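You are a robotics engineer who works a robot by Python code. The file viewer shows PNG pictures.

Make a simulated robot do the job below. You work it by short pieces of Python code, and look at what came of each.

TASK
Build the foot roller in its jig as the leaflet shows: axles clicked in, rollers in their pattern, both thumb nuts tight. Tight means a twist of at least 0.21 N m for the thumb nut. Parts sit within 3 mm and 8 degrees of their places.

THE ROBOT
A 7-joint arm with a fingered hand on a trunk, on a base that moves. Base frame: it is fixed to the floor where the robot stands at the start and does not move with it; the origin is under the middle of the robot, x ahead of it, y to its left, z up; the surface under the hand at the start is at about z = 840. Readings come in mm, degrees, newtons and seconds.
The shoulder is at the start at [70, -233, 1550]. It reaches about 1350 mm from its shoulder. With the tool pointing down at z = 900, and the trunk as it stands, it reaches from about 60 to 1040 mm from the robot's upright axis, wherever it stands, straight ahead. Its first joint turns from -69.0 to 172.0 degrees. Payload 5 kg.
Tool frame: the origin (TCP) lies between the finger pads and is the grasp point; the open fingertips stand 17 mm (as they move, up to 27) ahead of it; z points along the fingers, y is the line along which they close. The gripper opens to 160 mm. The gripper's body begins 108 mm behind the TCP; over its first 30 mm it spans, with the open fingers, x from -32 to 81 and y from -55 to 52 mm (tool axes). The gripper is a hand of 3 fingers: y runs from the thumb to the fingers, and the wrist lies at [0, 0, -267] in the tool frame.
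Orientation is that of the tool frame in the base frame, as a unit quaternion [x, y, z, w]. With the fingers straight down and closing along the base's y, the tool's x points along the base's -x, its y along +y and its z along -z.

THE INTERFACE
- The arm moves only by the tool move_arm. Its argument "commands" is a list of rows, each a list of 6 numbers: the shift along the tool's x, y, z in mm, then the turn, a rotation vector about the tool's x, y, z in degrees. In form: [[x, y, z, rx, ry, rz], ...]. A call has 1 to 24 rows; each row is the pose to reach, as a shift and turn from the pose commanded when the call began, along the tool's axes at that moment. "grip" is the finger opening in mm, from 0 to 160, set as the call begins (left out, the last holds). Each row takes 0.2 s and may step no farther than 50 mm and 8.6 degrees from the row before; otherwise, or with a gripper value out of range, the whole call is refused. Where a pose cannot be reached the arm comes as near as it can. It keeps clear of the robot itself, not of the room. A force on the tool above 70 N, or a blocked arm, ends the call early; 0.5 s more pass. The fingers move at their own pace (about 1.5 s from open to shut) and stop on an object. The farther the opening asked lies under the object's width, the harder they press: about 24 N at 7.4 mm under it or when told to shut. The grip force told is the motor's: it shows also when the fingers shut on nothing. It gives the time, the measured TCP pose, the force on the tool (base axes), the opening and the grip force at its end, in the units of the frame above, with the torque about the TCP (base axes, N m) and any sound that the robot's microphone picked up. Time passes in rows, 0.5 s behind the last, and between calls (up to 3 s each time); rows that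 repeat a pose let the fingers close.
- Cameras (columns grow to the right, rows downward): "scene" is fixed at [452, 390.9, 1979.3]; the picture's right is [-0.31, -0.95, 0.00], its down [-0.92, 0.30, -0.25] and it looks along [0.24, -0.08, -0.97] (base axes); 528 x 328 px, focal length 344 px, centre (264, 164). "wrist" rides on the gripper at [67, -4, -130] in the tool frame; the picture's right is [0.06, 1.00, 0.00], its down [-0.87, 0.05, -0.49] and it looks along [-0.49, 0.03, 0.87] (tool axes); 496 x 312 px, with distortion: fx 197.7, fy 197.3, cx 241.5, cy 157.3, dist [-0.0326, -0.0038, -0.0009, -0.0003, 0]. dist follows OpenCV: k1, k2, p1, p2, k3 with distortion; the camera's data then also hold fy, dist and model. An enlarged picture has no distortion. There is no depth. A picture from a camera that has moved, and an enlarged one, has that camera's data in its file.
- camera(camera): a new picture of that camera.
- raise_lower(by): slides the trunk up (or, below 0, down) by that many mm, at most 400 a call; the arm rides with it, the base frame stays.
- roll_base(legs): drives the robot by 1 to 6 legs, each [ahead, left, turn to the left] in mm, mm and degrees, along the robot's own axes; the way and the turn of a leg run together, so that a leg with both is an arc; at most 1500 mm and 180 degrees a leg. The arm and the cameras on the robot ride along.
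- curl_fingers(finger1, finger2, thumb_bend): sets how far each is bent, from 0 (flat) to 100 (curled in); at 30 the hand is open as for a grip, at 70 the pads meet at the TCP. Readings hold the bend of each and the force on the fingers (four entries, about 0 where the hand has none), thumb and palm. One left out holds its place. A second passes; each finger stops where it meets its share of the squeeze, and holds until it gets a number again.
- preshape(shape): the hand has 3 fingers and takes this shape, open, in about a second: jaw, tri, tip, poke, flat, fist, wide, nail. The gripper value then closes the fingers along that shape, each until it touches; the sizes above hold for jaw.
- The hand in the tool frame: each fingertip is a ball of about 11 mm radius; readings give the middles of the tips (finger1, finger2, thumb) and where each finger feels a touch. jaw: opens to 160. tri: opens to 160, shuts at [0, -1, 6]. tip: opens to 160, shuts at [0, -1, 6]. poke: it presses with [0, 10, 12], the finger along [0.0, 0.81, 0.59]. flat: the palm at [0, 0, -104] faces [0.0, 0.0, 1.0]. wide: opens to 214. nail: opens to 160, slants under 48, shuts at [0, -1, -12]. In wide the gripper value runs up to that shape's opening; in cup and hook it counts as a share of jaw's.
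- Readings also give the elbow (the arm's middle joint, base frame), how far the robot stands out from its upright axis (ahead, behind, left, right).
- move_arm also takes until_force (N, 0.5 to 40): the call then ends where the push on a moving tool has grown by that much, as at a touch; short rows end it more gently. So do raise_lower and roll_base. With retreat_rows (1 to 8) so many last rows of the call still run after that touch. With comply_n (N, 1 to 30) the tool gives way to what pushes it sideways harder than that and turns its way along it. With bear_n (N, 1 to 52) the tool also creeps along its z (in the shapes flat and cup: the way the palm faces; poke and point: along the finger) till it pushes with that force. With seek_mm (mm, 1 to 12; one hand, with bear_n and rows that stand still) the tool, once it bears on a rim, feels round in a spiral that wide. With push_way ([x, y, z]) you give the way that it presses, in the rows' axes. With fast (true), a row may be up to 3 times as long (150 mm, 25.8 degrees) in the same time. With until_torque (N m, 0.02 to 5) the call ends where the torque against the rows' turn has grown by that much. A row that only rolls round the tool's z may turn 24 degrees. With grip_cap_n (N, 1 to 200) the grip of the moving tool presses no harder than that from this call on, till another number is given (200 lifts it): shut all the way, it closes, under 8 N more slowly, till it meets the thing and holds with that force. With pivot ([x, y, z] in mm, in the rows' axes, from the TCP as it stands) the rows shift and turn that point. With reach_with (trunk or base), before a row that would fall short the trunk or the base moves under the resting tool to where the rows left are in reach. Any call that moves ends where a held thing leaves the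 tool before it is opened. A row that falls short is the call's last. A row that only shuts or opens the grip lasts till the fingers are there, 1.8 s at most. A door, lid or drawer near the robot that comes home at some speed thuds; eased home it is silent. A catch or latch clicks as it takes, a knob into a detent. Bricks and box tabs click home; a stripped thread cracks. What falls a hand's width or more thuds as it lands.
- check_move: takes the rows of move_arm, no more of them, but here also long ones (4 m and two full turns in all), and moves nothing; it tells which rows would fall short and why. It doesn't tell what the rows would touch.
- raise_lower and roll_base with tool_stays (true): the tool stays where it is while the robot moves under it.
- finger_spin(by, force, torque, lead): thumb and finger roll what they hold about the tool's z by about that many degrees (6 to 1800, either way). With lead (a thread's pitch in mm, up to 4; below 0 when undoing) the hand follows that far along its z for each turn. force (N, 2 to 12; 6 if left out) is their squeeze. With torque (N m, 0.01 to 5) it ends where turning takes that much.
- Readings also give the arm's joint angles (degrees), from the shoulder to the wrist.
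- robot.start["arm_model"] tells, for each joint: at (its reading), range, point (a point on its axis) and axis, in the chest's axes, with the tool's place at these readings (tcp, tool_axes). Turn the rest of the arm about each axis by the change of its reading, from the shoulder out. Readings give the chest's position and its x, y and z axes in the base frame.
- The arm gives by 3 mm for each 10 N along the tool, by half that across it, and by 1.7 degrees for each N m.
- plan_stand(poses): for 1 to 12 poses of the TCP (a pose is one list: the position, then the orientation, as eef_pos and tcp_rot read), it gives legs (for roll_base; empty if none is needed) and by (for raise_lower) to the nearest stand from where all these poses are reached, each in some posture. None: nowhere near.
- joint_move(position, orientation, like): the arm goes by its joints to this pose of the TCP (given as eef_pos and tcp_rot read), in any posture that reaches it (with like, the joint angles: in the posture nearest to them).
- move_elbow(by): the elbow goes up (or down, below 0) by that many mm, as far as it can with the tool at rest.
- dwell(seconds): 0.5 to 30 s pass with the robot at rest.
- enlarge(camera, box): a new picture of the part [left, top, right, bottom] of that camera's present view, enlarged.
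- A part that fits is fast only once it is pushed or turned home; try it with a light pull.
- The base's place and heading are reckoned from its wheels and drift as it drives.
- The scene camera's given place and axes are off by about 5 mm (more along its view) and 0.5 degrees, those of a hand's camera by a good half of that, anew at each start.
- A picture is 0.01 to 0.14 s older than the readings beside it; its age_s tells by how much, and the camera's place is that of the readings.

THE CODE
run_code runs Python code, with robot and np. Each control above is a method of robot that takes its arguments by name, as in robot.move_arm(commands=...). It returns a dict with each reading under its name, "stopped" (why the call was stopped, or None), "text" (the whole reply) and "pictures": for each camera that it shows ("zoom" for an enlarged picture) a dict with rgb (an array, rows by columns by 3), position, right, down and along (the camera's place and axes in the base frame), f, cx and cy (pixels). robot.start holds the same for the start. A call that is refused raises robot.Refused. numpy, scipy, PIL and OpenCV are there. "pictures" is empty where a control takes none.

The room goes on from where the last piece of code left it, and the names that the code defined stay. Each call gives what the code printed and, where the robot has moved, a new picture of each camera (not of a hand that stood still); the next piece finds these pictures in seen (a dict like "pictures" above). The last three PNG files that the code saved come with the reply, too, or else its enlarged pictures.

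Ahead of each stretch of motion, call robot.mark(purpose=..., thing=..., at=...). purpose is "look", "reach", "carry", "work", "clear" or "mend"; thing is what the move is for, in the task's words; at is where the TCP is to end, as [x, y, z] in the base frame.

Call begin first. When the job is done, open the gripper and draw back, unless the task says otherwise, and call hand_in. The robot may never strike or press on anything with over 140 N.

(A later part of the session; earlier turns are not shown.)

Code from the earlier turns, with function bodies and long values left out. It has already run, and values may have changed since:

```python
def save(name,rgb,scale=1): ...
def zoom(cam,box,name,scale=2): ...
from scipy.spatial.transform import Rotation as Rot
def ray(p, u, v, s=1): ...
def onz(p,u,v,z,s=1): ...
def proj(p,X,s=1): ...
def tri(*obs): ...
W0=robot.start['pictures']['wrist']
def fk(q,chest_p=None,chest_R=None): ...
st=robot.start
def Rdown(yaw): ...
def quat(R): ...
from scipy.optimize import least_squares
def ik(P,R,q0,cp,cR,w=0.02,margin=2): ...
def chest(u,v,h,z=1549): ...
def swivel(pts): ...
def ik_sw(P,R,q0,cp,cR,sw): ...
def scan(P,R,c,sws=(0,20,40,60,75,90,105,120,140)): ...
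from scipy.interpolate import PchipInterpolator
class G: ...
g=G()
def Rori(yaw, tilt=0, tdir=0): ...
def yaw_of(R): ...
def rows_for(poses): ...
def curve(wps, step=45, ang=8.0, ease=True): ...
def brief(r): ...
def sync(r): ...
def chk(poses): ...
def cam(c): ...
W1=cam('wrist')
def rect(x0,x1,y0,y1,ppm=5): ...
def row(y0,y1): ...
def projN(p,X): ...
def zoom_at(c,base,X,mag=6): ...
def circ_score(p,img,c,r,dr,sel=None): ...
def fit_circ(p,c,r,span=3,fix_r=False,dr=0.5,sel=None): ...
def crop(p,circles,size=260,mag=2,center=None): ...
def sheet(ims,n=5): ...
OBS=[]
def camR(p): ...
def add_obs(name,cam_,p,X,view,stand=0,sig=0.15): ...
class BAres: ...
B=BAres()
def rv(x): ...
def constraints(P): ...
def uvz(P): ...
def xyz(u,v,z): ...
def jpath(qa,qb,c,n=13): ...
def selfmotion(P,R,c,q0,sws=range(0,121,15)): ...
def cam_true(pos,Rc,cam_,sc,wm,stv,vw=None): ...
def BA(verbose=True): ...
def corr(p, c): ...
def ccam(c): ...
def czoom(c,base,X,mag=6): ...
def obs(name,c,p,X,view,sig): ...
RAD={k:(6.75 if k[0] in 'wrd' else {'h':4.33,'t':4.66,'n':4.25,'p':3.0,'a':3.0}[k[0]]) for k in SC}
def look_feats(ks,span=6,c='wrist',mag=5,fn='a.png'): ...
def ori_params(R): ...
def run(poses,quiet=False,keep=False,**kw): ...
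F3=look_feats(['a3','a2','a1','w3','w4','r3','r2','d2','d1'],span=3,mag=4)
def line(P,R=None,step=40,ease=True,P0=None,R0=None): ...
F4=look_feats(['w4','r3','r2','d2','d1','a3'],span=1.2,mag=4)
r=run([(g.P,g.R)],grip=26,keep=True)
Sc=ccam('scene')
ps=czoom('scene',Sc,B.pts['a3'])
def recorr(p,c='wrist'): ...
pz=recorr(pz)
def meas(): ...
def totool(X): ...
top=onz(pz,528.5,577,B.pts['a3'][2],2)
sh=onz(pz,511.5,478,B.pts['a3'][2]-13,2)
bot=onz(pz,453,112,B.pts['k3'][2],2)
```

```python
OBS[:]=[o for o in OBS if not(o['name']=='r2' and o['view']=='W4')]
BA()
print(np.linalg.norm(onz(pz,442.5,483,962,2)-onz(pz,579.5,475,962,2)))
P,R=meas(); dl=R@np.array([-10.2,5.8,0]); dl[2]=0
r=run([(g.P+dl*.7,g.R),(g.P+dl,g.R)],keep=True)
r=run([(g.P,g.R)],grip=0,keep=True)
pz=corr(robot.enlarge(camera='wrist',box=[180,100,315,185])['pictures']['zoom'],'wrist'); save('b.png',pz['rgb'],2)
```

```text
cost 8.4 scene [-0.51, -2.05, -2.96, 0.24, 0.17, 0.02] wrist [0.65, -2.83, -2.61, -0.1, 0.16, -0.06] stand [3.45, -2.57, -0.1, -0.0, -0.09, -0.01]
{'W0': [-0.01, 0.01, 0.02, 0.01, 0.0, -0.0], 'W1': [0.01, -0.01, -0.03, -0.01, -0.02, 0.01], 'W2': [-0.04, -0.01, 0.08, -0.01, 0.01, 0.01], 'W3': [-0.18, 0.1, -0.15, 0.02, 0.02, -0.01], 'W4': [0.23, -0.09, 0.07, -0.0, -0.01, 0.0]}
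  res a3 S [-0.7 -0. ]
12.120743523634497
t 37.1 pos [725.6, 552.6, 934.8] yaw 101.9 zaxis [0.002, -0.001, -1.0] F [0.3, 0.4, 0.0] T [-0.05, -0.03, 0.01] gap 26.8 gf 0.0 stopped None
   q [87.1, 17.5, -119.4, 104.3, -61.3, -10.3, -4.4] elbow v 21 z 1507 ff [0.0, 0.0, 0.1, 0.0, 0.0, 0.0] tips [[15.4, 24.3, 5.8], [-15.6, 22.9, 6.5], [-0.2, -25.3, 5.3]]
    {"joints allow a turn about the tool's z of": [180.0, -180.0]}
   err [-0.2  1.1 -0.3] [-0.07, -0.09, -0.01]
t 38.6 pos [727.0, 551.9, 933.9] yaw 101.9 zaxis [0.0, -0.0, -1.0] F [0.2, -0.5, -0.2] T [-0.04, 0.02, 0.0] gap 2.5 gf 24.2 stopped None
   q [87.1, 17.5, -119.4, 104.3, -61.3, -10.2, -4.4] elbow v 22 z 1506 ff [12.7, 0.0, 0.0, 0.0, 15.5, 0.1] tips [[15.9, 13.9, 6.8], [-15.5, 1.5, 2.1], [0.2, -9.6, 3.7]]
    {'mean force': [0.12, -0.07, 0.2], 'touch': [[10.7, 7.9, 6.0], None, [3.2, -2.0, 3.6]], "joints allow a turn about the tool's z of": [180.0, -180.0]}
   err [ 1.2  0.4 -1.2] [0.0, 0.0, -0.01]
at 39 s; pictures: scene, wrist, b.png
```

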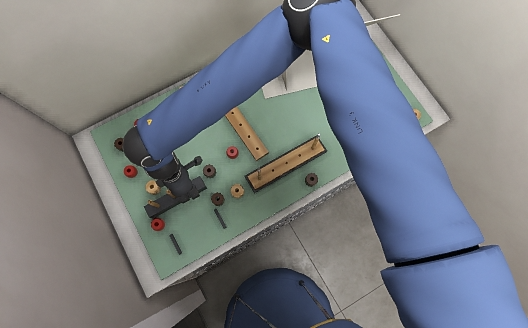

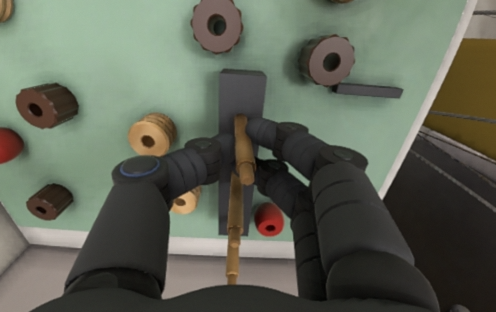

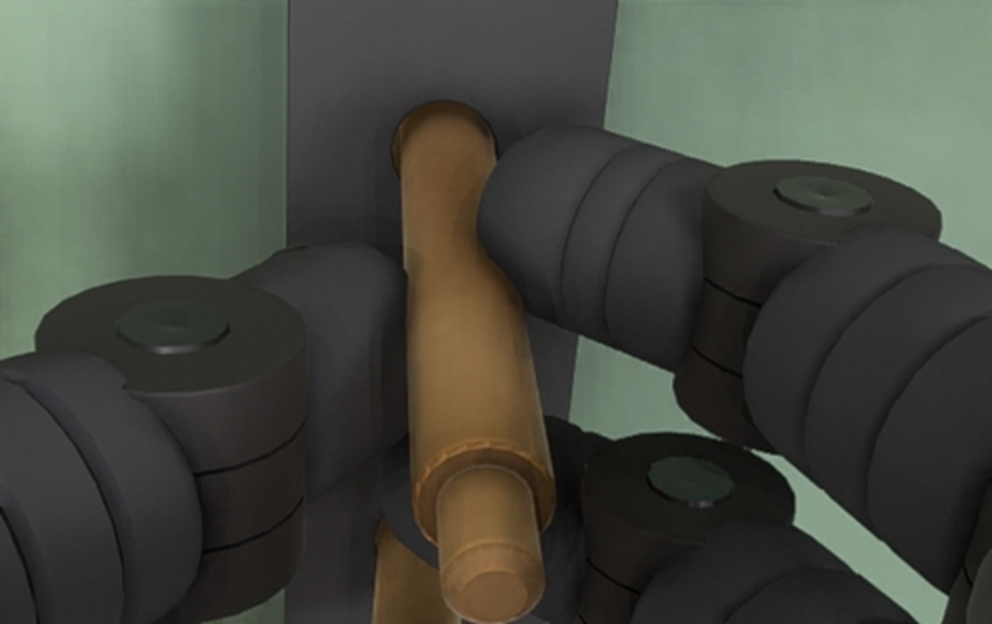

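```python
P,R=meas()
top=onz(pz,492.5,597,B.pts['a3'][2],2); bot=onz(pz,448,160,B.pts['k3'][2],2); hole=onz(pz,444,150,B.pts['k3'][2],2)
print('top',totool(top),'rack',totool(bot),'hole',totool(hole),totool(B.pts['k3']))
pin=P+R@np.array([7.0,3.0,4.8]); dax=(top-bot)/np.linalg.norm(top-bot); print('axis',np.round(dax,3).tolist(),np.degrees(np.arccos(dax[2])),'pinch dist',np.cross(pin-bot,dax))
```

```text
top [  4.    4.  -40.9] rack [ 8.5  0.1 47. ] hole [ 9.8 -0.5 47. ] [10.5 -0.3 47. ]
axis [-0.053, 0.041, 0.998] 3.8738356946922217 pinch dist [-0.9  0.9 -0.1]
at 39 s; pictures: none, as the robot has not moved
```

```python
def align(a,b):
    a=a/np.linalg.norm(a); b=b/np.linalg.norm(b); v=np.cross(a,b); s=np.linalg.norm(v)
    return np.eye(3) if s<1e-9 else Rot.from_rotvec(v/s*np.arctan2(s,a@b)).as_matrix()
def spline(Ps,R1=None,step=45,rspan=(0,1),R0=None,ang=8.0,slow_end=True,slow_start=True):
    # smooth path through points Ps (first = present), orientation blended over the share rspan of the way
    Ps=np.array(Ps,float); R0=g.R if R0 is None else R0; R1=R0 if R1 is None else R1
    s=np.r_[0,np.cumsum(np.sqrt(np.maximum(np.linalg.norm(np.diff(Ps,axis=0),axis=1),1e-3)))]
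    f=PchipInterpolator(s,Ps); D=f(np.linspace(0,s[-1],800)); L=np.r_[0,np.cumsum(np.linalg.norm(np.diff(D,axis=0),axis=1))]
    rvv=Rot.from_matrix(R1@R0.T).as_rotvec(); A=np.degrees(np.linalg.norm(rvv))
    fr=np.clip((L/L[-1]-rspan[0])/(rspan[1]-rspan[0]),0,1)
    # speed profile: slower near both ends
    sp=np.full(len(L),float(step))
    if slow_start: sp=np.minimum(sp,14+0.9*L)
    if slow_end: sp=np.minimum(sp,10+0.7*(L[-1]-L))
    dt=np.maximum(np.diff(L)/sp[1:],np.diff(fr)*A/ang); T=np.r_[0,np.cumsum(dt+1e-9)]; n=int(np.ceil(T[-1]))
    out=[]
    for t in np.linspace(0,T[-1],n+1)[1:]:
        out.append((np.array([np.interp(t,T,D[:,k]) for k in range(3)]),Rot.from_rotvec(rvv*np.interp(t,T,fr)).as_matrix()@R0))
    return out
sync(g.last)
ax_t=R.T@dax                      # axle's upward axis in the tool frame
tip_t=totool(top)-ax_t*129
R1=align(dax,np.array([0,0,1.]))@R
hov=B.pts['h4']+[0,0,15]-R1@tip_t
print(tip_t,hov)
pth=spline([g.P,g.P+dax*62,xyz(822,320,1025),xyz(800,160,1028),hov+xyz(8,8,35),hov],R1,rspan=(.2,.8))
print(len(pth)); r=chk(pth); assert 'every row' in r['text']
robot.mark(purpose='carry',thing='first axle to the base rail',at=(hov-[0,0,25]).round().tolist())
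r=run(pth); print(r.get('touch'))
pz=corr(robot.enlarge(camera='wrist',box=[180,80,345,185])['pictures']['zoom'],'wrist'); save('b.png',pz['rgb'],2)
Sc=ccam('scene'); ps=czoom('scene',Sc,B.pts['h4']); save('a.png',ps['rgb'],2)
```

```text
[10.6 -1.7 87.8] [726.6 176.1 969.5]
13
every row is in reach
fingertips at the last pose, as now bent (base frame): [[716.0, 159.0, 965.0], [721.0, 190.0, 970.0], [736.0, 178.0, 966.0]]
t 41.7 pos [725.1, 176.2, 970.2] yaw 102.3 zaxis [-0.054, 0.038, -0.998] F [-0.1, 0.6, -0.1] T [-0.02, 0.01, -0.02] gap 1.8 gf 23.7 stopped None
   q [91.8, 59.7, -123.3, 118.7, -60.4, -10.5, -34.9] elbow v -310 z 1541 ff [15.6, 0.0, 0.1, 0.0, 19.6, 0.1] tips [[15.9, 13.9, 6.8], [-14.7, 0.8, 2.3], [-1.0, -9.3, 2.9]]
    {'touch': [[11.1, 8.7, 5.6], None, [1.9, -2.3, 4.5]], "joints allow a turn about the tool's z of": [210.0, -140.0]}
   err [-1.5  0.1  0.7] [-0.16, 0.01, 0.34]
[[11.1, 8.7, 5.6], None, [1.9, -2.3, 4.5]]
at 42 s; pictures: scene, wrist, b.png, a.png
```

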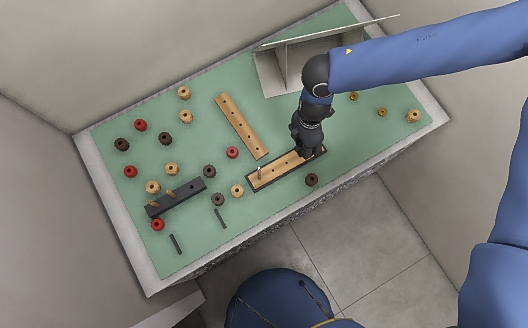

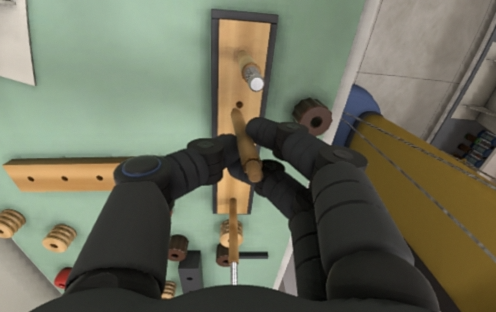

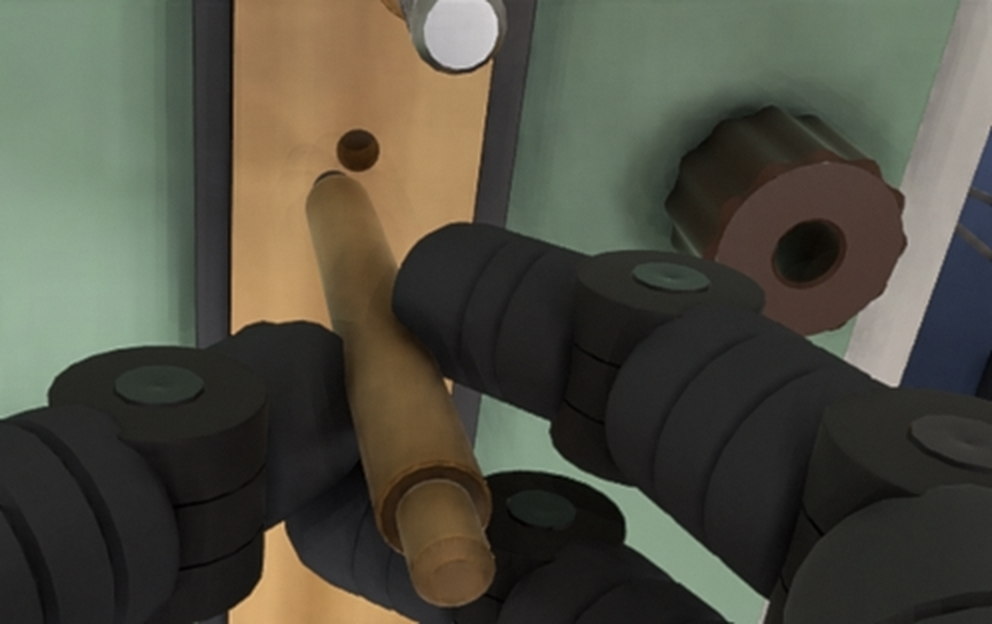

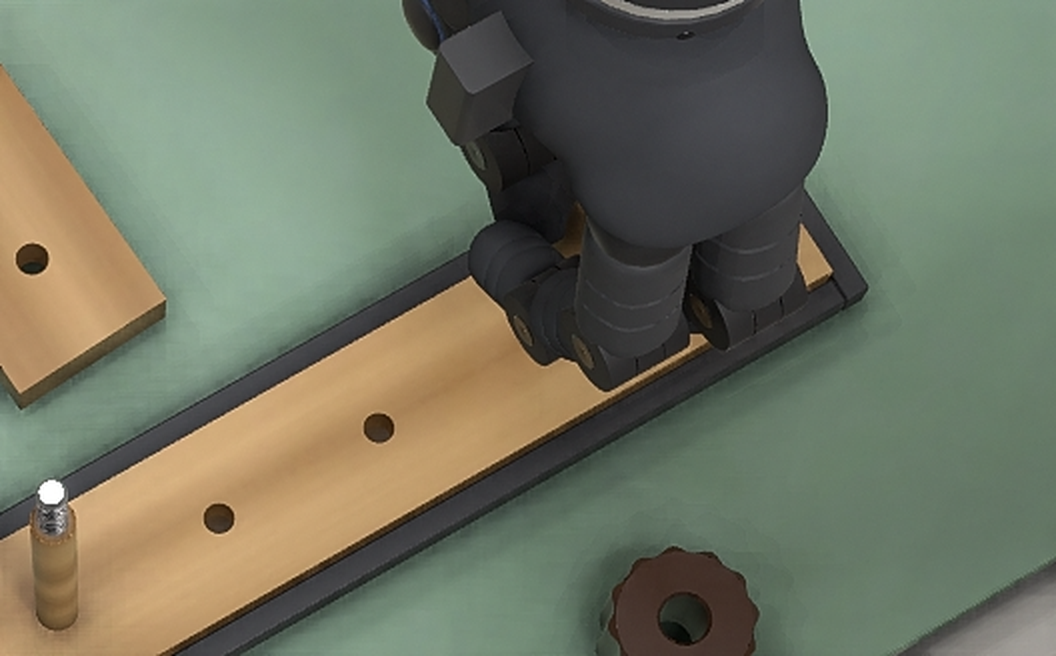

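```python
F5=look_feats(['h4','p5','t4','t5','w1','w2'],span=1.2,mag=5)
pb=corr(robot.enlarge(camera='wrist',box=[198,88,281,140])['pictures']['zoom'],'wrist'); save('b.png',pb['rgb'],2)
pt=corr(robot.enlarge(camera='wrist',box=[210,136,293,188])['pictures']['zoom'],'wrist'); save('c.png',pt['rgb'],2)
```

```text
h4 [0.26, 2.11] 11.0; p5 [-0.25, 1.51] 14.2; t4 [-0.24, -0.14] 2.8; t5 [1.18, -1.27] 1.6; w1 out of view
w2 [2.99, 5.35] 9.0;
at 42 s; pictures: a.png, b.png, c.png
```

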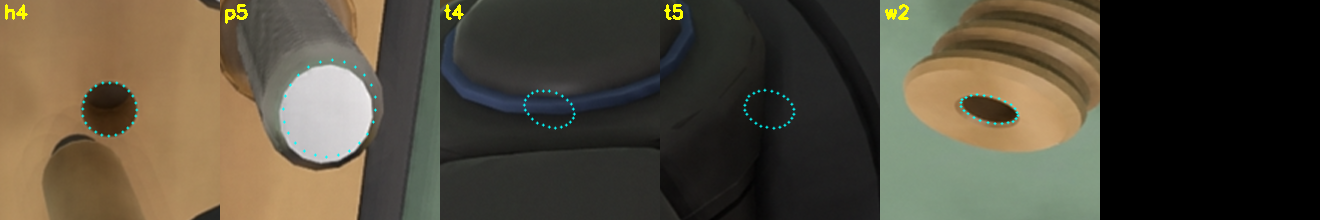

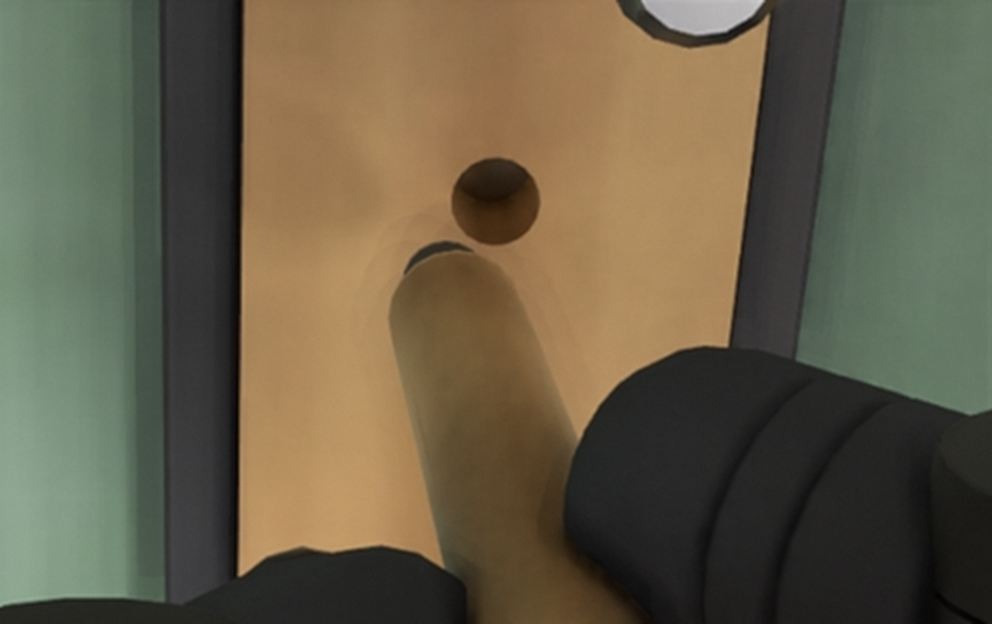

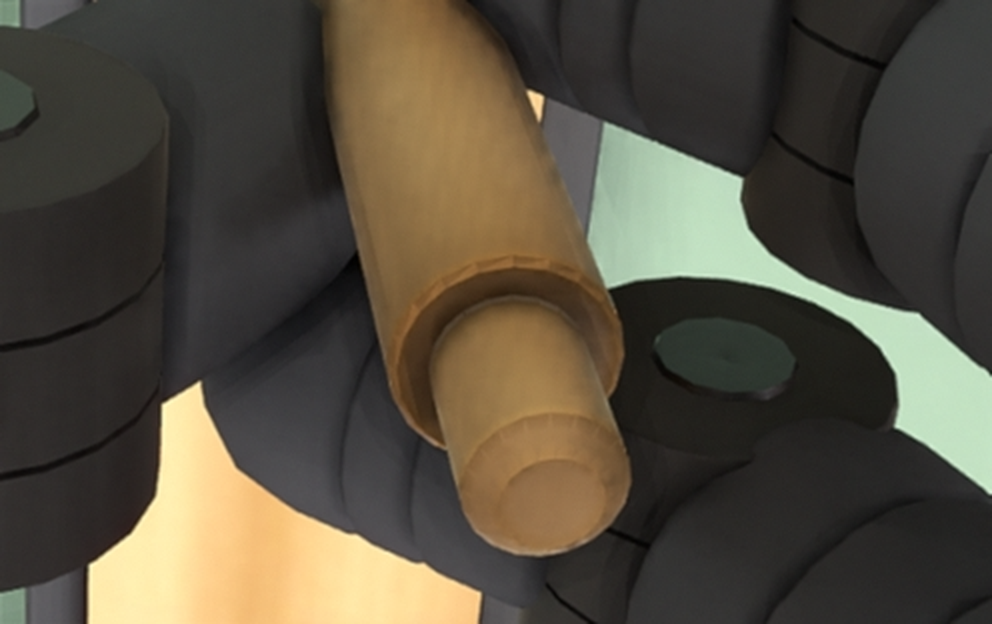

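```python
def fit_axle(top_c,circ_top,sil,circ_bot,ten_bot,T0,a0,pinch=None,fixL=None):
    # each entry: (picture,u,v) in 2x pixels
    rays=lambda L:[ray(p,u,v,2) for p,u,v in L]
    Rt,Rc,Rs,Rb,Rn=map(rays,(top_c,circ_top,sil,circ_bot,ten_bot))
    def un(x):
        a=np.array([x[3],x[4],1.]); a/=np.linalg.norm(a); return x[:3],a,x[5],x[6]
    def cd(o,d,C,a,r):
        X=o+d*((C-o)@a)/(d@a); return np.linalg.norm(X-C)-r
    def f(x):
        T,a,Ls,Lt=un(x); out=[]
        for o,d in Rt: out.extend(np.cross(T-o,d)/.08)
        for o,d in Rc: out.append(cd(o,d,T-a*13.3,a,6)/.1)
        for o,d in Rs: n=np.cross(d,a); out.append((abs((T-o)@n)/np.linalg.norm(n)-6)/.1)
        for o,d in Rb: out.append(cd(o,d,T-a*(13+Ls),a,6)/.12)
        for o,d in Rn: out.append(cd(o,d,T-a*(13+Ls+Lt),a,4)/.15)
        out+=[(Ls-107)/2,(Lt-9)/3] if fixL is None else [(Ls-fixL[0])/.2,(Lt-fixL[1])/.2]
        if pinch is not None: out.extend(np.cross(pinch-T,a)/.8); out.append(((T-pinch)@a-45.7)/1.5)
        return np.array(out)
    s=least_squares(f,np.r_[T0,a0[0]/a0[2],a0[1]/a0[2],107,9]); T,a,Ls,Lt=un(s.x)
    cov=np.linalg.inv(s.jac.T@s.jac)
    print('top',T,'axis',np.round(a,4).tolist(),'tilt %.2f'%np.degrees(np.arccos(a[2])),'Ls %.1f Lt %.1f'%(Ls,Lt),'cost %.1f'%s.cost,'sd',np.round(np.sqrt(np.diag(cov)),3).tolist())
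    return T,a,Ls,Lt
def campose(p):
    # tool pose belonging to a wrist picture
    C,Rc=p['nom']; R=Rc@MOUNT_R.T; return C-R@MOUNT_P,R
P0=np.array(st['eef_pos']); R0=Rot.from_quat(st['tcp_rot']).as_matrix()
MOUNT_R=R0.T@camR(W0); MOUNT_P=R0.T@(W0['position']-P0); print(MOUNT_P,np.round(MOUNT_R,4).tolist())
P,R=campose(pb); print(P,g.last['eef_pos'],np.round(np.degrees(Rot.from_matrix(R@meas()[1].T).as_rotvec()),2))
pinch=P+R@np.array([6.5,3.2,5.05])
T,a,Ls,Lt=fit_axle([(pt,552,500)],[(pt,391,372),(pt,624,338),(pt,510,256),(pt,440,447),(pt,430,285),(pt,590,280)],[(pt,333,130),(pt,386,360),(pt,530,95),(pt,615,305),(pb,392,335),(pb,440,550),(pb,525,305),(pb,575,435)],[(pb,389,313),(pb,455,251),(pb,412,268),(pb,500,268)],[(pb,404,272),(pb,420,249),(pb,445,241),(pb,473,249)],P+[0,-5,41],np.array([0,0,1.]),pinch)
tip=T-a*(13+Ls+Lt); hole=F5['h4'][1]; print('tip',tip,'hole',hole,'pinch off',np.cross(pinch-T,a),(T-pinch)@a)
print('hole bottom?',onz(pb,494,158,hole[2]-12,2),onz(pb,494,158,hole[2]-15,2),onz(pb,494,158,hole[2]-18,2))
```

```text
[  65.9   -4.5 -129.3] [[0.0637, -0.8701, -0.4888], [0.998, 0.0563, 0.0298], [0.0016, -0.4897, 0.8719]]
[727.6 175.7 972.2] [725.1, 176.2, 970.2] [ 0.1  0.1 -0.1]
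top [ 723.3  165.4 1013.7] axis [-0.0535, -0.0794, 0.9954] tilt 5.50 Ls 108.1 Lt 11.2 cost 17.9 sd [0.153, 0.314, 0.453, 0.002, 0.004, 1.423, 0.505]
tip [730.4 175.9 882. ] hole [726.  171.8 866.3] pinch off [-0.3  0.3  0. ] 46.848233333298936
hole bottom? [726.  170.9 854.3] [725.6 171.8 851.3] [725.3 172.6 848.3]
at 42 s; pictures: none, as the robot has not moved
```

```python
print(pb['nom'][0],pb.get('age_s'),F5['h4'][0]['nom'][0])
r=robot.camera(camera='wrist'); print(r['text']); print(r['pictures']['wrist']['position'],r.keys())
print(g.log[-1])
r=robot.check_move(commands=[[0,0,0,0,0,0]]); print(r['text'])
for nm,p,e in [('W1',W1,[1095.1,-18.5,1225.7]),('W3',F3['w3'][0],[734.9,541.4,1024.5]),('W4',F4['w4'][0],[732.7,542.4,935.1]),('W0',W0,st['eef_pos'])]:
    C,Rc=p['nom'] if 'nom' in p else (p['position'],camR(p)); R_=Rc@MOUNT_R.T; print(nm,R_.T@(C-np.array(e)))
```

```text
[ 752.9  107.2 1097.7] 0.124 [ 752.9  107.2 1097.7]
taken
[ 752.9  107.2 1097.7] dict_keys(['stopped', 'text', 'taken', 'pictures'])
t: 41.7
eef_pos: [725.1, 176.2, 970.2]
tcp_rot: [0.778, -0.627, -0.033, 0.002]
ft_force: [-0.1, 0.6, -0.1]
wrist_torque: [-0.02, 0.01, -0.02]
finger_gap: 1.8
grasp_force: 23.7
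shape: tip
bend: [68.0, 74.0, 71.0]
finger forces: [15.6, 0.0, 0.1, 0.0, 19.6, 0.1]
fingertips: [[15.9, 13.9, 6.8], [-14.7, 0.8, 2.3], [-1.0, -9.3, 2.9]]
touch: [[11.1, 8.7, 5.6], -, [1.9, -2.3, 4.5]]
joint angles: [91.8, 59.7, -123.3, 118.7, -60.4, -10.5, -34.9]
elbow: [623.2, -185.2, 1540.6]
joints allow a turn about the tool's z of: [210.0, -140.0]
trunk travel left (down, up): [-941.0, -1.0]
robot x, y, heading: [101.8, 419.5, 12.3]
stands out: [663.0, 280.0, 280.0, 806.0]
chest position: [109.2, 411.7, 1551.6]
chest axes: [[0.9768, 0.2141, -0.0039], [-0.2141, 0.9768, 0.0051], [0.0049, -0.0041, 1.0]]
every row is in reach
fingertips at the last pose, as now bent (base frame): [[716.0, 159.0, 965.0], [722.0, 191.0, 970.0], [735.0, 178.0, 968.0]]
W1 [  68.5   -1.9 -130.5]
W3 [  67.1   -4.1 -129.9]
W4 [  66.8   -4.9 -128.6]
W0 [  65.9   -4.5 -129.3]
at 42 s; pictures: scene, wrist
```

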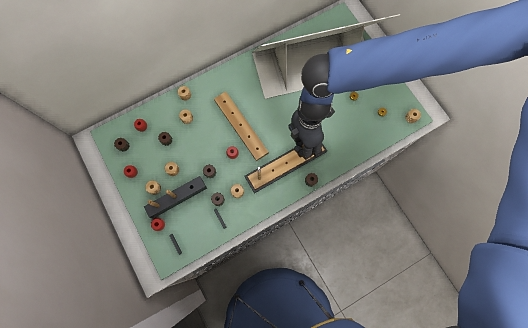

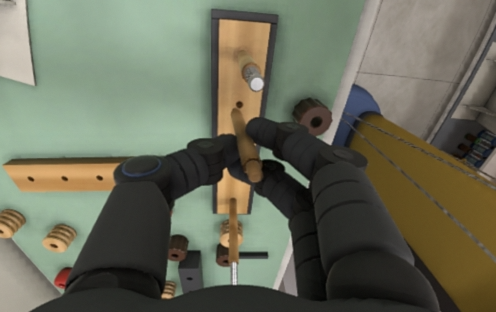

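```python
F5b=look_feats(['t1','t2','t3','w1','w2','d3','d4','d5','w5','r1'],span=6,mag=5)
p=F5['p5'][0]; c5,r5,s=fit_circ(p,F5['p5'][1],2.8,span=.8,dr=.15); print(c5-B.pts['p5'],r5)
p=F5['h4'][0]; c4,r4_,s=fit_circ(p,F5['h4'][1],4.3,span=.5,dr=.25); print(c4-B.pts['h4'],r4_)
```

```text
t1 [2.28, 3.28] 12.3; t2 [1.83, 3.14] 12.5; t3 [1.38, 2.99] 12.6; w1 out of view
w2 [2.98, 5.35] 8.9; d3 [0.6, 4.05] 6.9; d4 [0.21, 3.8] 6.3; d5 [-0.01, 2.33] 6.5; w5 [0.25, 3.1] 4.1; r1 [2.91, 7.08] 5.6; 
[-0.1  1.9  0. ] 3.032084226754241
[0.3 2.1 0. ] 4.402041998329679
at 42 s; pictures: a.png
```

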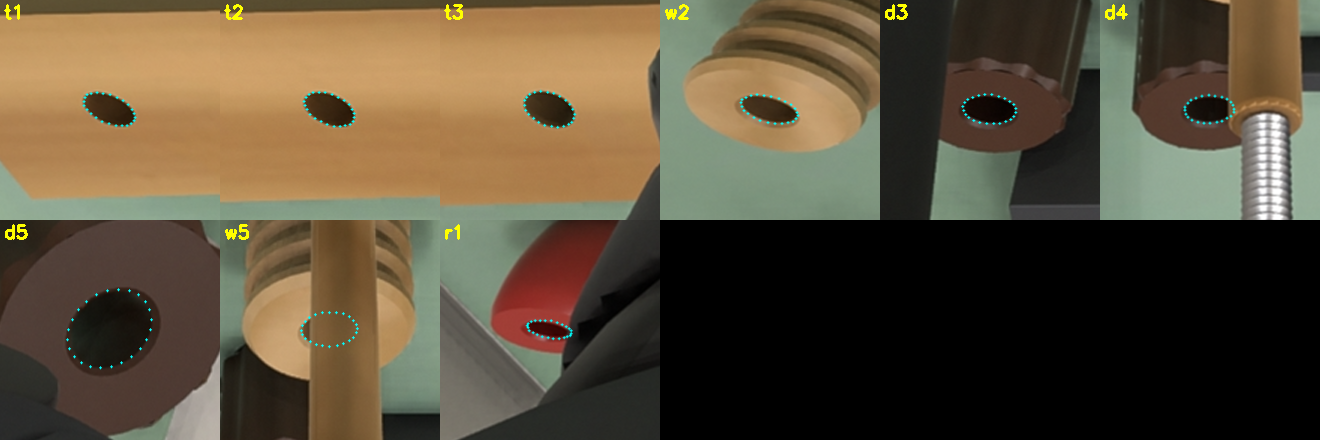

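```python
obs('h4','wrist',F5['h4'][0],c4,'W5',0.1); obs('p5','wrist',F5['p5'][0],c5,'W5',0.1)
for k in ['t1','t2','t3','w2','d3']: obs(k,'wrist',*F5b[k],'W5',0.2)
obs('d5','wrist',*F5b['d5'],'W5',0.5)
VS=np.array([.8,.8,.8,.08,.08,.08])
def BA(verbose=True):
    names=sorted({o['name'] for o in OBS}); views=sorted({o['view'] for o in OBS if o['cam']=='wrist'})
    X0={n:B.pts.get(n,[o for o in OBS if o['name']==n][0]['X']) for n in names}
    x0=np.r_[B.sc,B.wm,B.st[0],np.concatenate([B.vw.get(v,np.zeros(6)) for v in views]),np.concatenate([X0[n] for n in names])]
    ni={n:j for j,n in enumerate(names)}; groups={}
    for o in OBS: groups.setdefault((o['cam'],o['view']),[]).append(o)
    GG=[(k,os_[0],np.array([ni[o['name']] for o in os_]),np.array([o['xy'] for o in os_]),np.array([o['sig'] for o in os_]),os_) for k,os_ in groups.items()]
    def unp(x):
        i=18; vw={v:x[i+6*j:i+6*j+6] for j,v in enumerate(views)}; i+=6*len(views)
        return x[:6],x[6:12],x[12:18],vw,x[i:].reshape(-1,3)
    X0a=np.array([X0[n] for n in names])
    def res(x,raw=False):
        sc,wm,s0,vw,PA=unp(x); out=[]; rr=[]
        for k,o,idx,xy,sig,os_ in GG:
            C,R=cam_true(o['pos'],o['Rc'],o['cam'],sc,wm,s0 if o['stand']==0 else np.zeros(6),vw.get(o['view']))
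            d=(PA[idx]-C)@R; e=(d[:,:2]-xy*d[:,2:])/np.sqrt(1+(xy**2).sum(1))[:,None]; out.append((e/sig[:,None]).ravel()); rr+=list(zip(os_,e))
        if raw: return rr
        out+= [sc/np.array([5,5,8,.5,.5,.5]),wm/np.array([3,3,4,.3,.3,.3]),s0/np.array([20,20,1,.1,.1,2])]
        for v in views: out.append(vw[v]/VS)
        out.append(np.array(constraints(dict(zip(names,PA))))); out.append((PA-X0a).ravel()/200)
        return np.concatenate(out)
    s=least_squares(res,x0,loss='soft_l1',f_scale=2,x_scale='jac',max_nfev=30)
    B.sc,B.wm,B.st[0],B.vw,PA=unp(s.x); B.pts=dict(zip(names,PA))
    if verbose:
        print('cost',round(s.cost,1),'scene',np.round(B.sc,2).tolist(),'wrist',np.round(B.wm,2).tolist(),'stand',np.round(B.st[0],2).tolist()); print({k:np.round(v,2).tolist() for k,v in B.vw.items()})
        for o,e in res(s.x,True):
            if np.linalg.norm(e)>2*o['sig']: print('  res',o['name'],o['view'],np.round(e,2))
BA()
for k in ['a1','a2','k2','k3','h2','h3','h4','p1','p5','w3','t3','n1']: print(k,np.round(B.pts[k],2).tolist(),uvz(B.pts[k]))
MOUNT_P=np.array([67.,-4,-130])
def vcorr(p,vw):
    C,R=cam_true(p['nom'][0],p['nom'][1],'wrist',B.sc,B.wm,np.zeros(6),vw)
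    q=dict(p); q.update(position=C,right=R[:,0],down=R[:,1],along=R[:,2],vw=np.array(vw)); return q
def campose(p):
    C,Rc=p['nom']; R=Rc@MOUNT_R.T; vw=p.get('vw',np.zeros(6)); R=rv(vw[3:])@R; return C+vw[:3]-R@MOUNT_P,R
pb=vcorr(pb,B.vw['W5']); pt=vcorr(pt,B.vw['W5']); P,R=campose(pb); print('tool',P,'commanded',hov)
pinch=P+R@np.array([6.5,3.2,5.05])
T,a,Ls,Lt=fit_axle([(pt,552,500)],[(pt,391,372),(pt,624,338),(pt,510,256),(pt,440,447),(pt,430,285),(pt,590,280)],[(pt,333,130),(pt,386,360),(pt,530,95),(pt,615,305),(pb,392,335),(pb,440,550),(pb,525,305),(pb,575,435)],[(pb,389,313),(pb,455,251),(pb,412,268),(pb,500,268)],[(pb,404,272),(pb,420,249),(pb,445,241),(pb,473,249)],P+[0,-5,41],np.array([0,0,1.]),pinch)
tip=T-a*(13+Ls+Lt); print('tip',tip,'hole',B.pts['h4'],'pinch off',np.cross(pinch-T,a),(T-pinch)@a)
```

```text
cost 9.4 scene [-0.49, -2.4, 0.11, 0.32, 0.2, 0.07] wrist [0.44, -2.21, -2.72, -0.08, 0.18, 0.0] stand [2.2, -0.38, -0.09, 0.01, -0.03, -0.02]
{'W0': [0.03, 0.09, 0.03, 0.01, -0.0, -0.01], 'W1': [-0.09, -0.09, -0.1, 0.0, -0.03, 0.02], 'W2': [-0.16, 0.1, 0.18, 0.01, 0.01, -0.0], 'W3': [-0.19, 0.16, -0.09, 0.05, -0.03, -0.03], 'W4': [0.53, -0.07, 0.56, 0.02, -0.01, 0.01], 'W5': [-0.16, -0.19, -0.6, -0.04, 0.08, 0.04]}
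  res a3 S [-0.7 -0. ]
a1 [705.23, 659.49, 975.93] [826.1 499.9 975.9]
a2 [717.54, 600.74, 975.78] [826.  439.9 975.8]
k2 [717.44, 600.64, 889.4] [825.9 439.8 889.4]
k3 [729.79, 542.01, 888.42] [825.9 379.9 888.4]
h2 [704.37, 273.1, 867.82] [745.5 122.  867.8]
h3 [715.03, 222.19, 867.82] [745.5  70.  867.8]
h4 [725.7, 171.31, 867.82] [745.4  18.  867.8]
p1 [693.69, 324.04, 1001.41] [ 745.6  174.  1001.4]
p5 [736.3, 120.49, 1001.41] [ 745.3  -33.9 1001.4]
w3 [814.53, 590.39, 882.87] [918.8 409.7 882.9]
t3 [892.88, 327.05, 867.81] [941.1 135.9 867.8]
n1 [873.5, -88.1, 863.84] [ 836.6 -266.3  863.8]
tool [727.4 176.6 970.9] commanded [726.6 176.1 969.5]
top [ 723.   165.7 1013.3] axis [-0.052, -0.0775, 0.9956] tilt 5.35 Ls 108.0 Lt 11.2 cost 18.7 sd [0.153, 0.313, 0.453, 0.002, 0.004, 1.421, 0.503]
tip [729.9 176.  881.6] hole [725.7 171.3 867.8] pinch off [0.4 0.1 0. ] 47.7768481920766
at 42 s; pictures: none, as the robot has not moved
```

```python
def rel(dP,dR=None,pivot=None,Ptool=None):
    # commanded pose after a world shift dP and a world turn dR about pivot (Ptool = true tool position)
    dR=np.eye(3) if dR is None else dR
    sh=np.zeros(3) if pivot is None else (dR-np.eye(3))@(Ptool-pivot)
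    return g.P+sh+np.asarray(dP,float),dR@g.R
_run=run
def run(poses,quiet=False,keep=True,**kw): return _run(poses,quiet,keep,**kw)
g.P,g.R=P.copy(),R.copy()
Pn,Rn=rel(B.pts['h4']+[0,0,3.5]-tip,align(a,np.array([0,0,1.])),tip,P)
print(Pn)
r=run([(g.P+(Pn-g.P)*t+[0,0,dz],Rot.from_rotvec(Rot.from_matrix(Rn@g.R.T).as_rotvec()*t).as_matrix()@g.R) for t,dz in [(.4,1),(.8,2),(1,1),(1,0)]]); print(r.get('touch'))
def axle_pics():
    pb=corr(robot.enlarge(camera='wrist',box=[198,88,281,140])['pictures']['zoom'],'wrist'); save('b.png',pb['rgb'],2)
    pt=corr(robot.enlarge(camera='wrist',box=[210,136,293,188])['pictures']['zoom'],'wrist'); save('c.png',pt['rgb'],2)
    return pb,pt
pb_old,pt_old=pb,pt
pb,pt=axle_pics(); print(campose(pb)[0],g.P)
```

```text
[727.9 178.9 960.3]
t 42.9 pos [727.7, 177.6, 959.8] yaw 101.6 zaxis [-0.108, -0.038, -0.993] F [0.0, -0.4, -0.4] T [0.01, 0.04, -0.03] gap 1.8 gf 24.3 stopped None
   q [91.1, 55.3, -123.6, 116.0, -64.2, -8.4, -31.5] elbow v -285 z 1537 ff [15.8, 0.1, 0.0, 0.0, 19.8, 0.0] tips [[15.9, 13.9, 6.8], [-14.7, 0.8, 2.3], [-1.0, -9.3, 2.9]]
    {'touch': [[10.8, 8.1, 5.7], None, [3.0, -1.9, 4.0]], "joints allow a turn about the tool's z of": [200.0, -140.0]}
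   err [-0.2 -1.3 -0.5] [0.0, -0.04, -0.34]
[[10.8, 8.1, 5.7], None, [3.0, -1.9, 4.0]]
[726.8 178.2 961. ] [727.9 178.9 960.3]
at 43 s; pictures: scene, wrist, b.png, c.png
```

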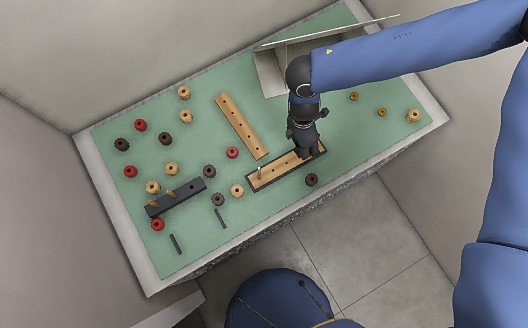

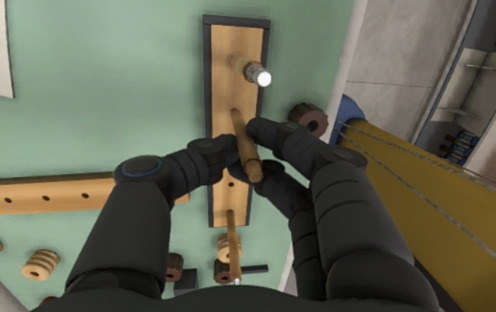

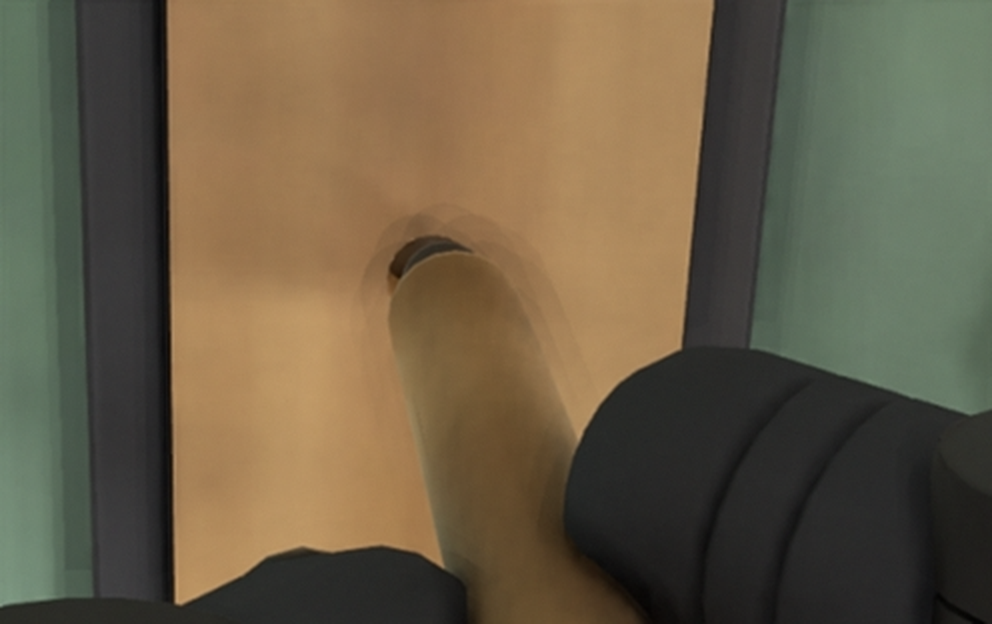

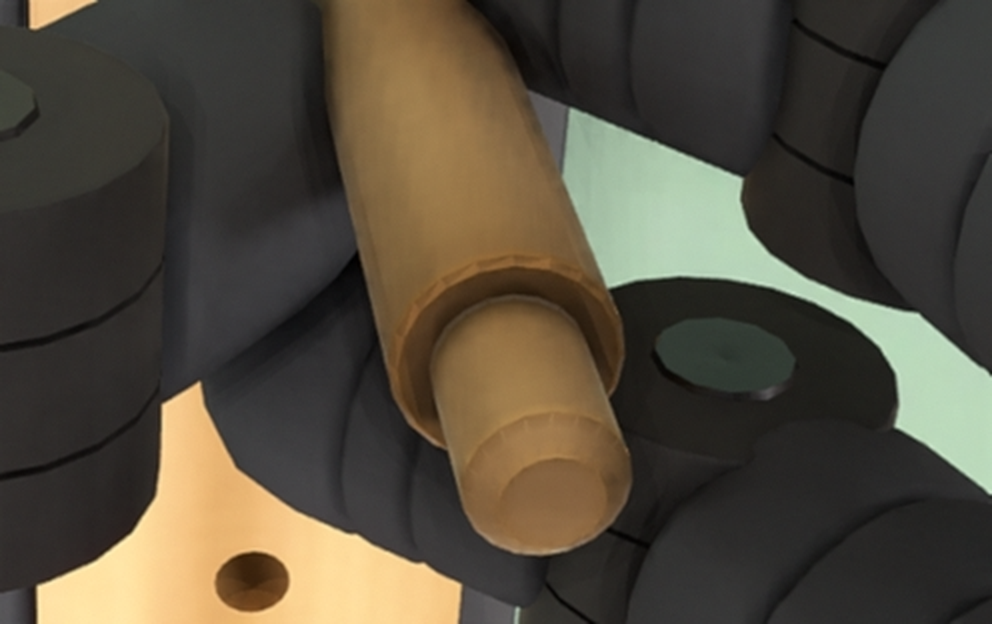

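```python
RAD['p5']=RAD['p1']=3.03; RAD['h2']=RAD['h3']=RAD['h4']=4.4
def fine(k,base,span=1.0,mag=6,dr=.3,sel=None):
    p=czoom('wrist',base,B.pts[k],mag); c_,r_,s=fit_circ(p,B.pts[k],RAD[k],span=span,dr=dr,fix_r=True,sel=sel); return p,c_,s
def locate(items):
    # items: (picture, fitted point, name, sigma) -> view offset
    o=[(p['nom'],(lambda d:d[:2]/d[2])(np.array([p['right'],p['down'],p['along']])@(c_-p['position'])),B.pts[k],sg) for p,c_,k,sg in items]
    def f(vw):
        out=list(vw/VS)
        for nom,xy,X,sg in o:
            C,R=cam_true(nom[0],nom[1],'wrist',B.sc,B.wm,np.zeros(6),vw); d=R.T@(X-C); out.extend((d[:2]-xy*d[2])/np.sqrt(1+xy@xy)/sg)
        return np.array(out)
    s=least_squares(f,np.zeros(6),loss='soft_l1',f_scale=2); print('view',np.round(s.x,2).tolist(),'res',np.round(s.fun[6:],1).tolist()); return s.x
def tocam(p,X): return np.array([p['right'],p['down'],p['along']])@(np.asarray(X)-p['position'])
def fromcam(p,x): return p['position']+np.array([p['right'],p['down'],p['along']]).T@x
tip_c,top_c=tocam(pb_old,tip),tocam(pb_old,T)
Wc=ccam('wrist'); items=[]; ims=[]
for k in ['p5','h3','t2','t3','w2']:
    p,c_,s=fine(k,Wc,span=1.5); print(k,np.round(c_-B.pts[k],2).tolist(),round(s,1)); items.append((p,c_,k,.12 if k in('p5','h3') else .25)); ims.append(crop(p,[(c_,RAD[k])]))
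vw=locate(items); pb=vcorr(pb,vw)
tip=fromcam(pb,tip_c); T=fromcam(pb,top_c); a=(T-tip)/np.linalg.norm(T-tip); print('tip-hole',np.round(tip-B.pts['h4'],2).tolist(),'axis',np.round(a,4).tolist(),'tool',campose(pb)[0],g.P)
ims.append(crop(pb,[(B.pts['h4'],4.4),(tip,4)])); save('a.png',sheet(ims,3))
```

```text
p5 [-0.33, 0.45, 0.0] 17.0
h3 [-0.62, 0.54, 0.0] 1.7
t2 [-0.83, 1.1, 0.0] 10.3
t3 [-0.73, 1.02, 0.0] 11.0
w2 [-0.7, 1.72, 0.0] 6.4
view [0.33, -0.4, 0.04, -0.05, -0.02, -0.1] res [0.3, 0.0, -0.2, 0.2, -0.5, -0.2, -0.1, -0.2, 0.1, -0.4]
tip-hole [-0.83, -1.08, 4.14] axis [0.0017, -0.0006, 1.0] tool [727.3 177.7 960.9] [727.9 178.9 960.3]
at 43 s; pictures: a.png
```

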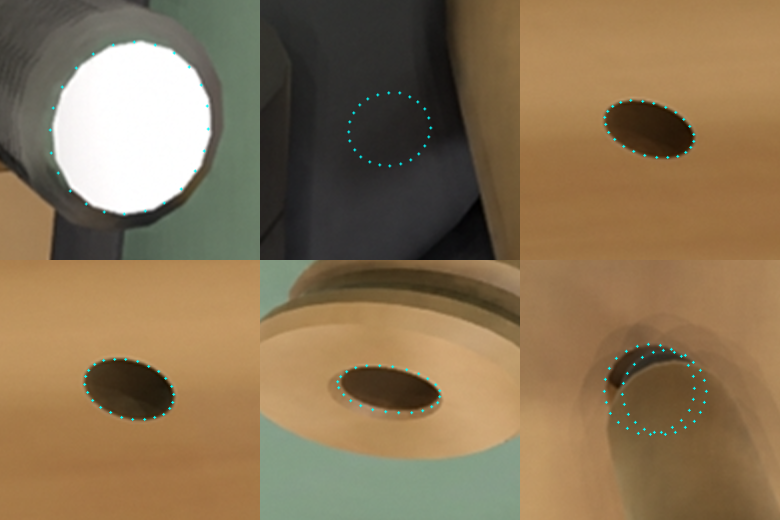

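```python
robot.mark(purpose='work',thing='first axle: click into the base rail',at=[729,180,945])
Pa=g.P+[0.85,1.1,0]
rows=[(Pa+[0,0,-dz],g.R) for dz in (0.5,1.5,3,5,7,9,11,13,15,17)]
Pc0=g.P.copy()
r=run(rows,until_force=4); print(r['text'])
pb,pt=axle_pics(); print(campose(pb)[0])
```

```text
t 45.3 pos [727.7, 179.0, 943.1] yaw 101.6 zaxis [-0.107, -0.039, -0.994] F [-0.3, -0.5, -0.5] T [0.02, 0.0, 0.0] gap 0.4 gf 24.0 stopped None
   q [89.4, 54.6, -123.6, 114.5, -63.0, -9.2, -32.2] elbow v -281 z 1529 ff [15.7, 0.0, 0.0, 0.1, 19.8, 0.0] tips [[15.9, 13.9, 6.8], [-14.9, 0.7, 3.4], [0.1, -10.1, 3.9]]
    {'touch': [[10.5, 8.0, 6.4], None, [2.1, -2.7, 4.3]], "joints allow a turn about the tool's z of": [200.0, -140.0]}
   err [-1.1 -1.  -0.2] [-0.07, -0.13, -0.34]
t: 45.3
eef_pos: [727.7, 179.0, 943.1]
tcp_rot: [0.774, -0.631, -0.029, 0.049]
ft_force: [-0.3, -0.5, -0.5]
wrist_torque: [0.02, 0.0, 0.0]
finger_gap: 0.4
grasp_force: 24.0
shape: tip
bend: [68.0, 74.0, 71.0]
finger forces: [15.7, 0.0, 0.0, 0.1, 19.8, 0.0]
fingertips: [[15.9, 13.9, 6.8], [-14.9, 0.7, 3.4], [0.1, -10.1, 3.9]]
touch: [[10.5, 8.0, 6.4], -, [2.1, -2.7, 4.3]]
joint angles: [89.4, 54.6, -123.6, 114.5, -63.0, -9.2, -32.2]
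elbow: [658.9, -148.7, 1528.7]
joints allow a turn about the tool's z of: [200.0, -140.0]
trunk travel left (down, up): [-941.0, -1.0]
robot x, y, heading: [101.8, 419.5, 12.3]
stands out: [690.0, 280.0, 280.0, 778.0]
chest position: [109.2, 411.9, 1551.5]
chest axes: [[0.9767, 0.2144, -0.0039], [-0.2144, 0.9767, 0.0049], [0.0049, -0.004, 1.0]]
[728.8 181.2 942.6]
at 45 s; pictures: scene, wrist, b.png, c.png
```

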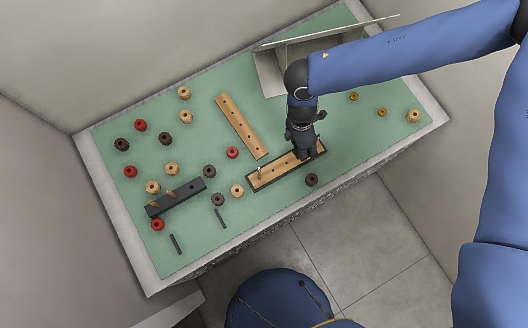

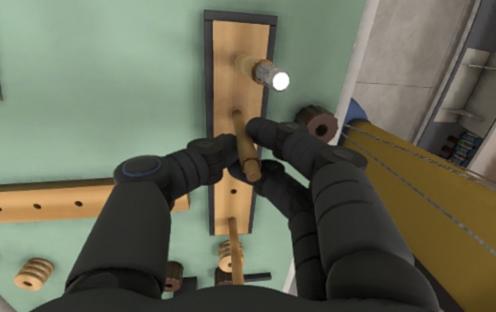

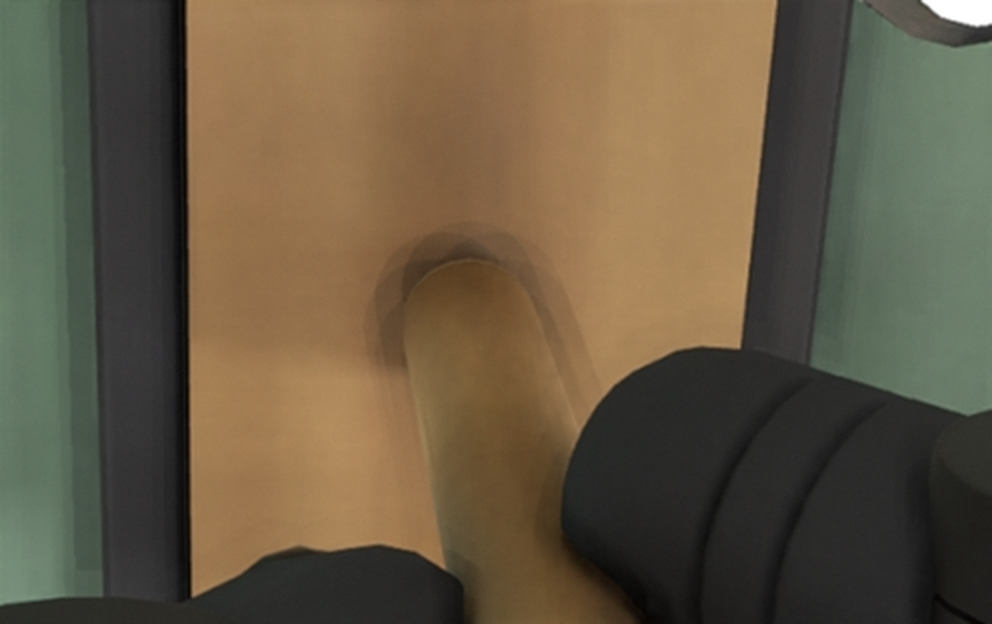

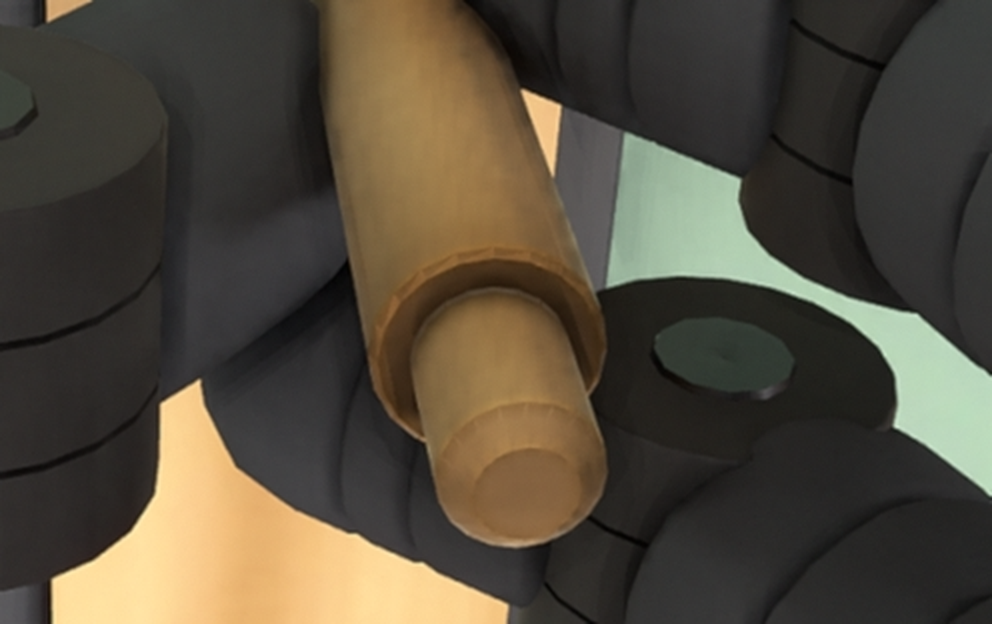

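```python
def locate_by(ks,span=1.5,show=True):
    Wc=ccam('wrist'); items=[]; ims=[]
    for k in ks:
        uv=proj(Wc,B.pts[k])
        if not(5<uv[0]<491 and 5<uv[1]<307): continue
        p,c_,s=fine(k,Wc,span=span); ok=s>5.5
        print(k,np.round(c_-B.pts[k],2)[:2].tolist(),round(s,1),'' if ok else 'skip',end='; ')
        if ok: items.append((p,c_,k,.12 if k[0] in 'ph' else .25))
        ims.append(crop(p,[(c_,RAD[k])],size=200))
    print()
    if show: save('a.png',sheet(ims,6))
    return locate(items),items
vw,items=locate_by(['p5','h2','t1','t2','t3','w2']); pb=vcorr(pb,vw); pt=vcorr(pt,vw); P,R=campose(pb); print('tool',P,g.P)
pinch=P+R@np.array([6.3,2.7,5.3])
T,a,Ls2,Lt2=fit_axle([(pt,526,492)],[(pt,368,365),(pt,605,330),(pt,495,247),(pt,421,441),(pt,410,275),(pt,572,270)],[(pt,327,130),(pt,366,350),(pt,523,95),(pt,597,297),(pb,406,345),(pb,442,550),(pb,538,310),(pb,577,430)],[(pb,404,322),(pb,468,259),(pb,426,276),(pb,514,275)],[],P+[0,-5,41],np.array([0,0,1.]),pinch)
sh=T-a*(13+Ls2); print('shoulder-hole',sh-B.pts['h4'])
```

```text
p5 [0.3, 1.45] 16.7 ; h2 [0.06, 1.43] 10.9 ; t2 [-0.57, 1.14] 10.6 ; t3 [-0.44, 1.3] 10.9 ; w2 [-0.05, 1.75] 5.9 ; 
view [-0.13, -1.39, 0.51, -0.07, -0.03, -0.02] res [0.3, 0.0, 0.1, -0.1, -0.6, 0.3, -0.6, 0.1, 0.5, -0.5]
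tool [728.8 179.7 943. ] [728.8 180.  943.3]
top [728.2 171.5 986.8] axis [0.0249, -0.0068, 0.9997] tilt 1.48 Ls 108.0 Lt 9.0 cost 16.1 sd [0.168, 0.278, 0.468, 0.002, 0.004, 1.436, 3.0]
shoulder-hole [-0.5  1.  -1.9]
at 45 s; pictures: a.png
```

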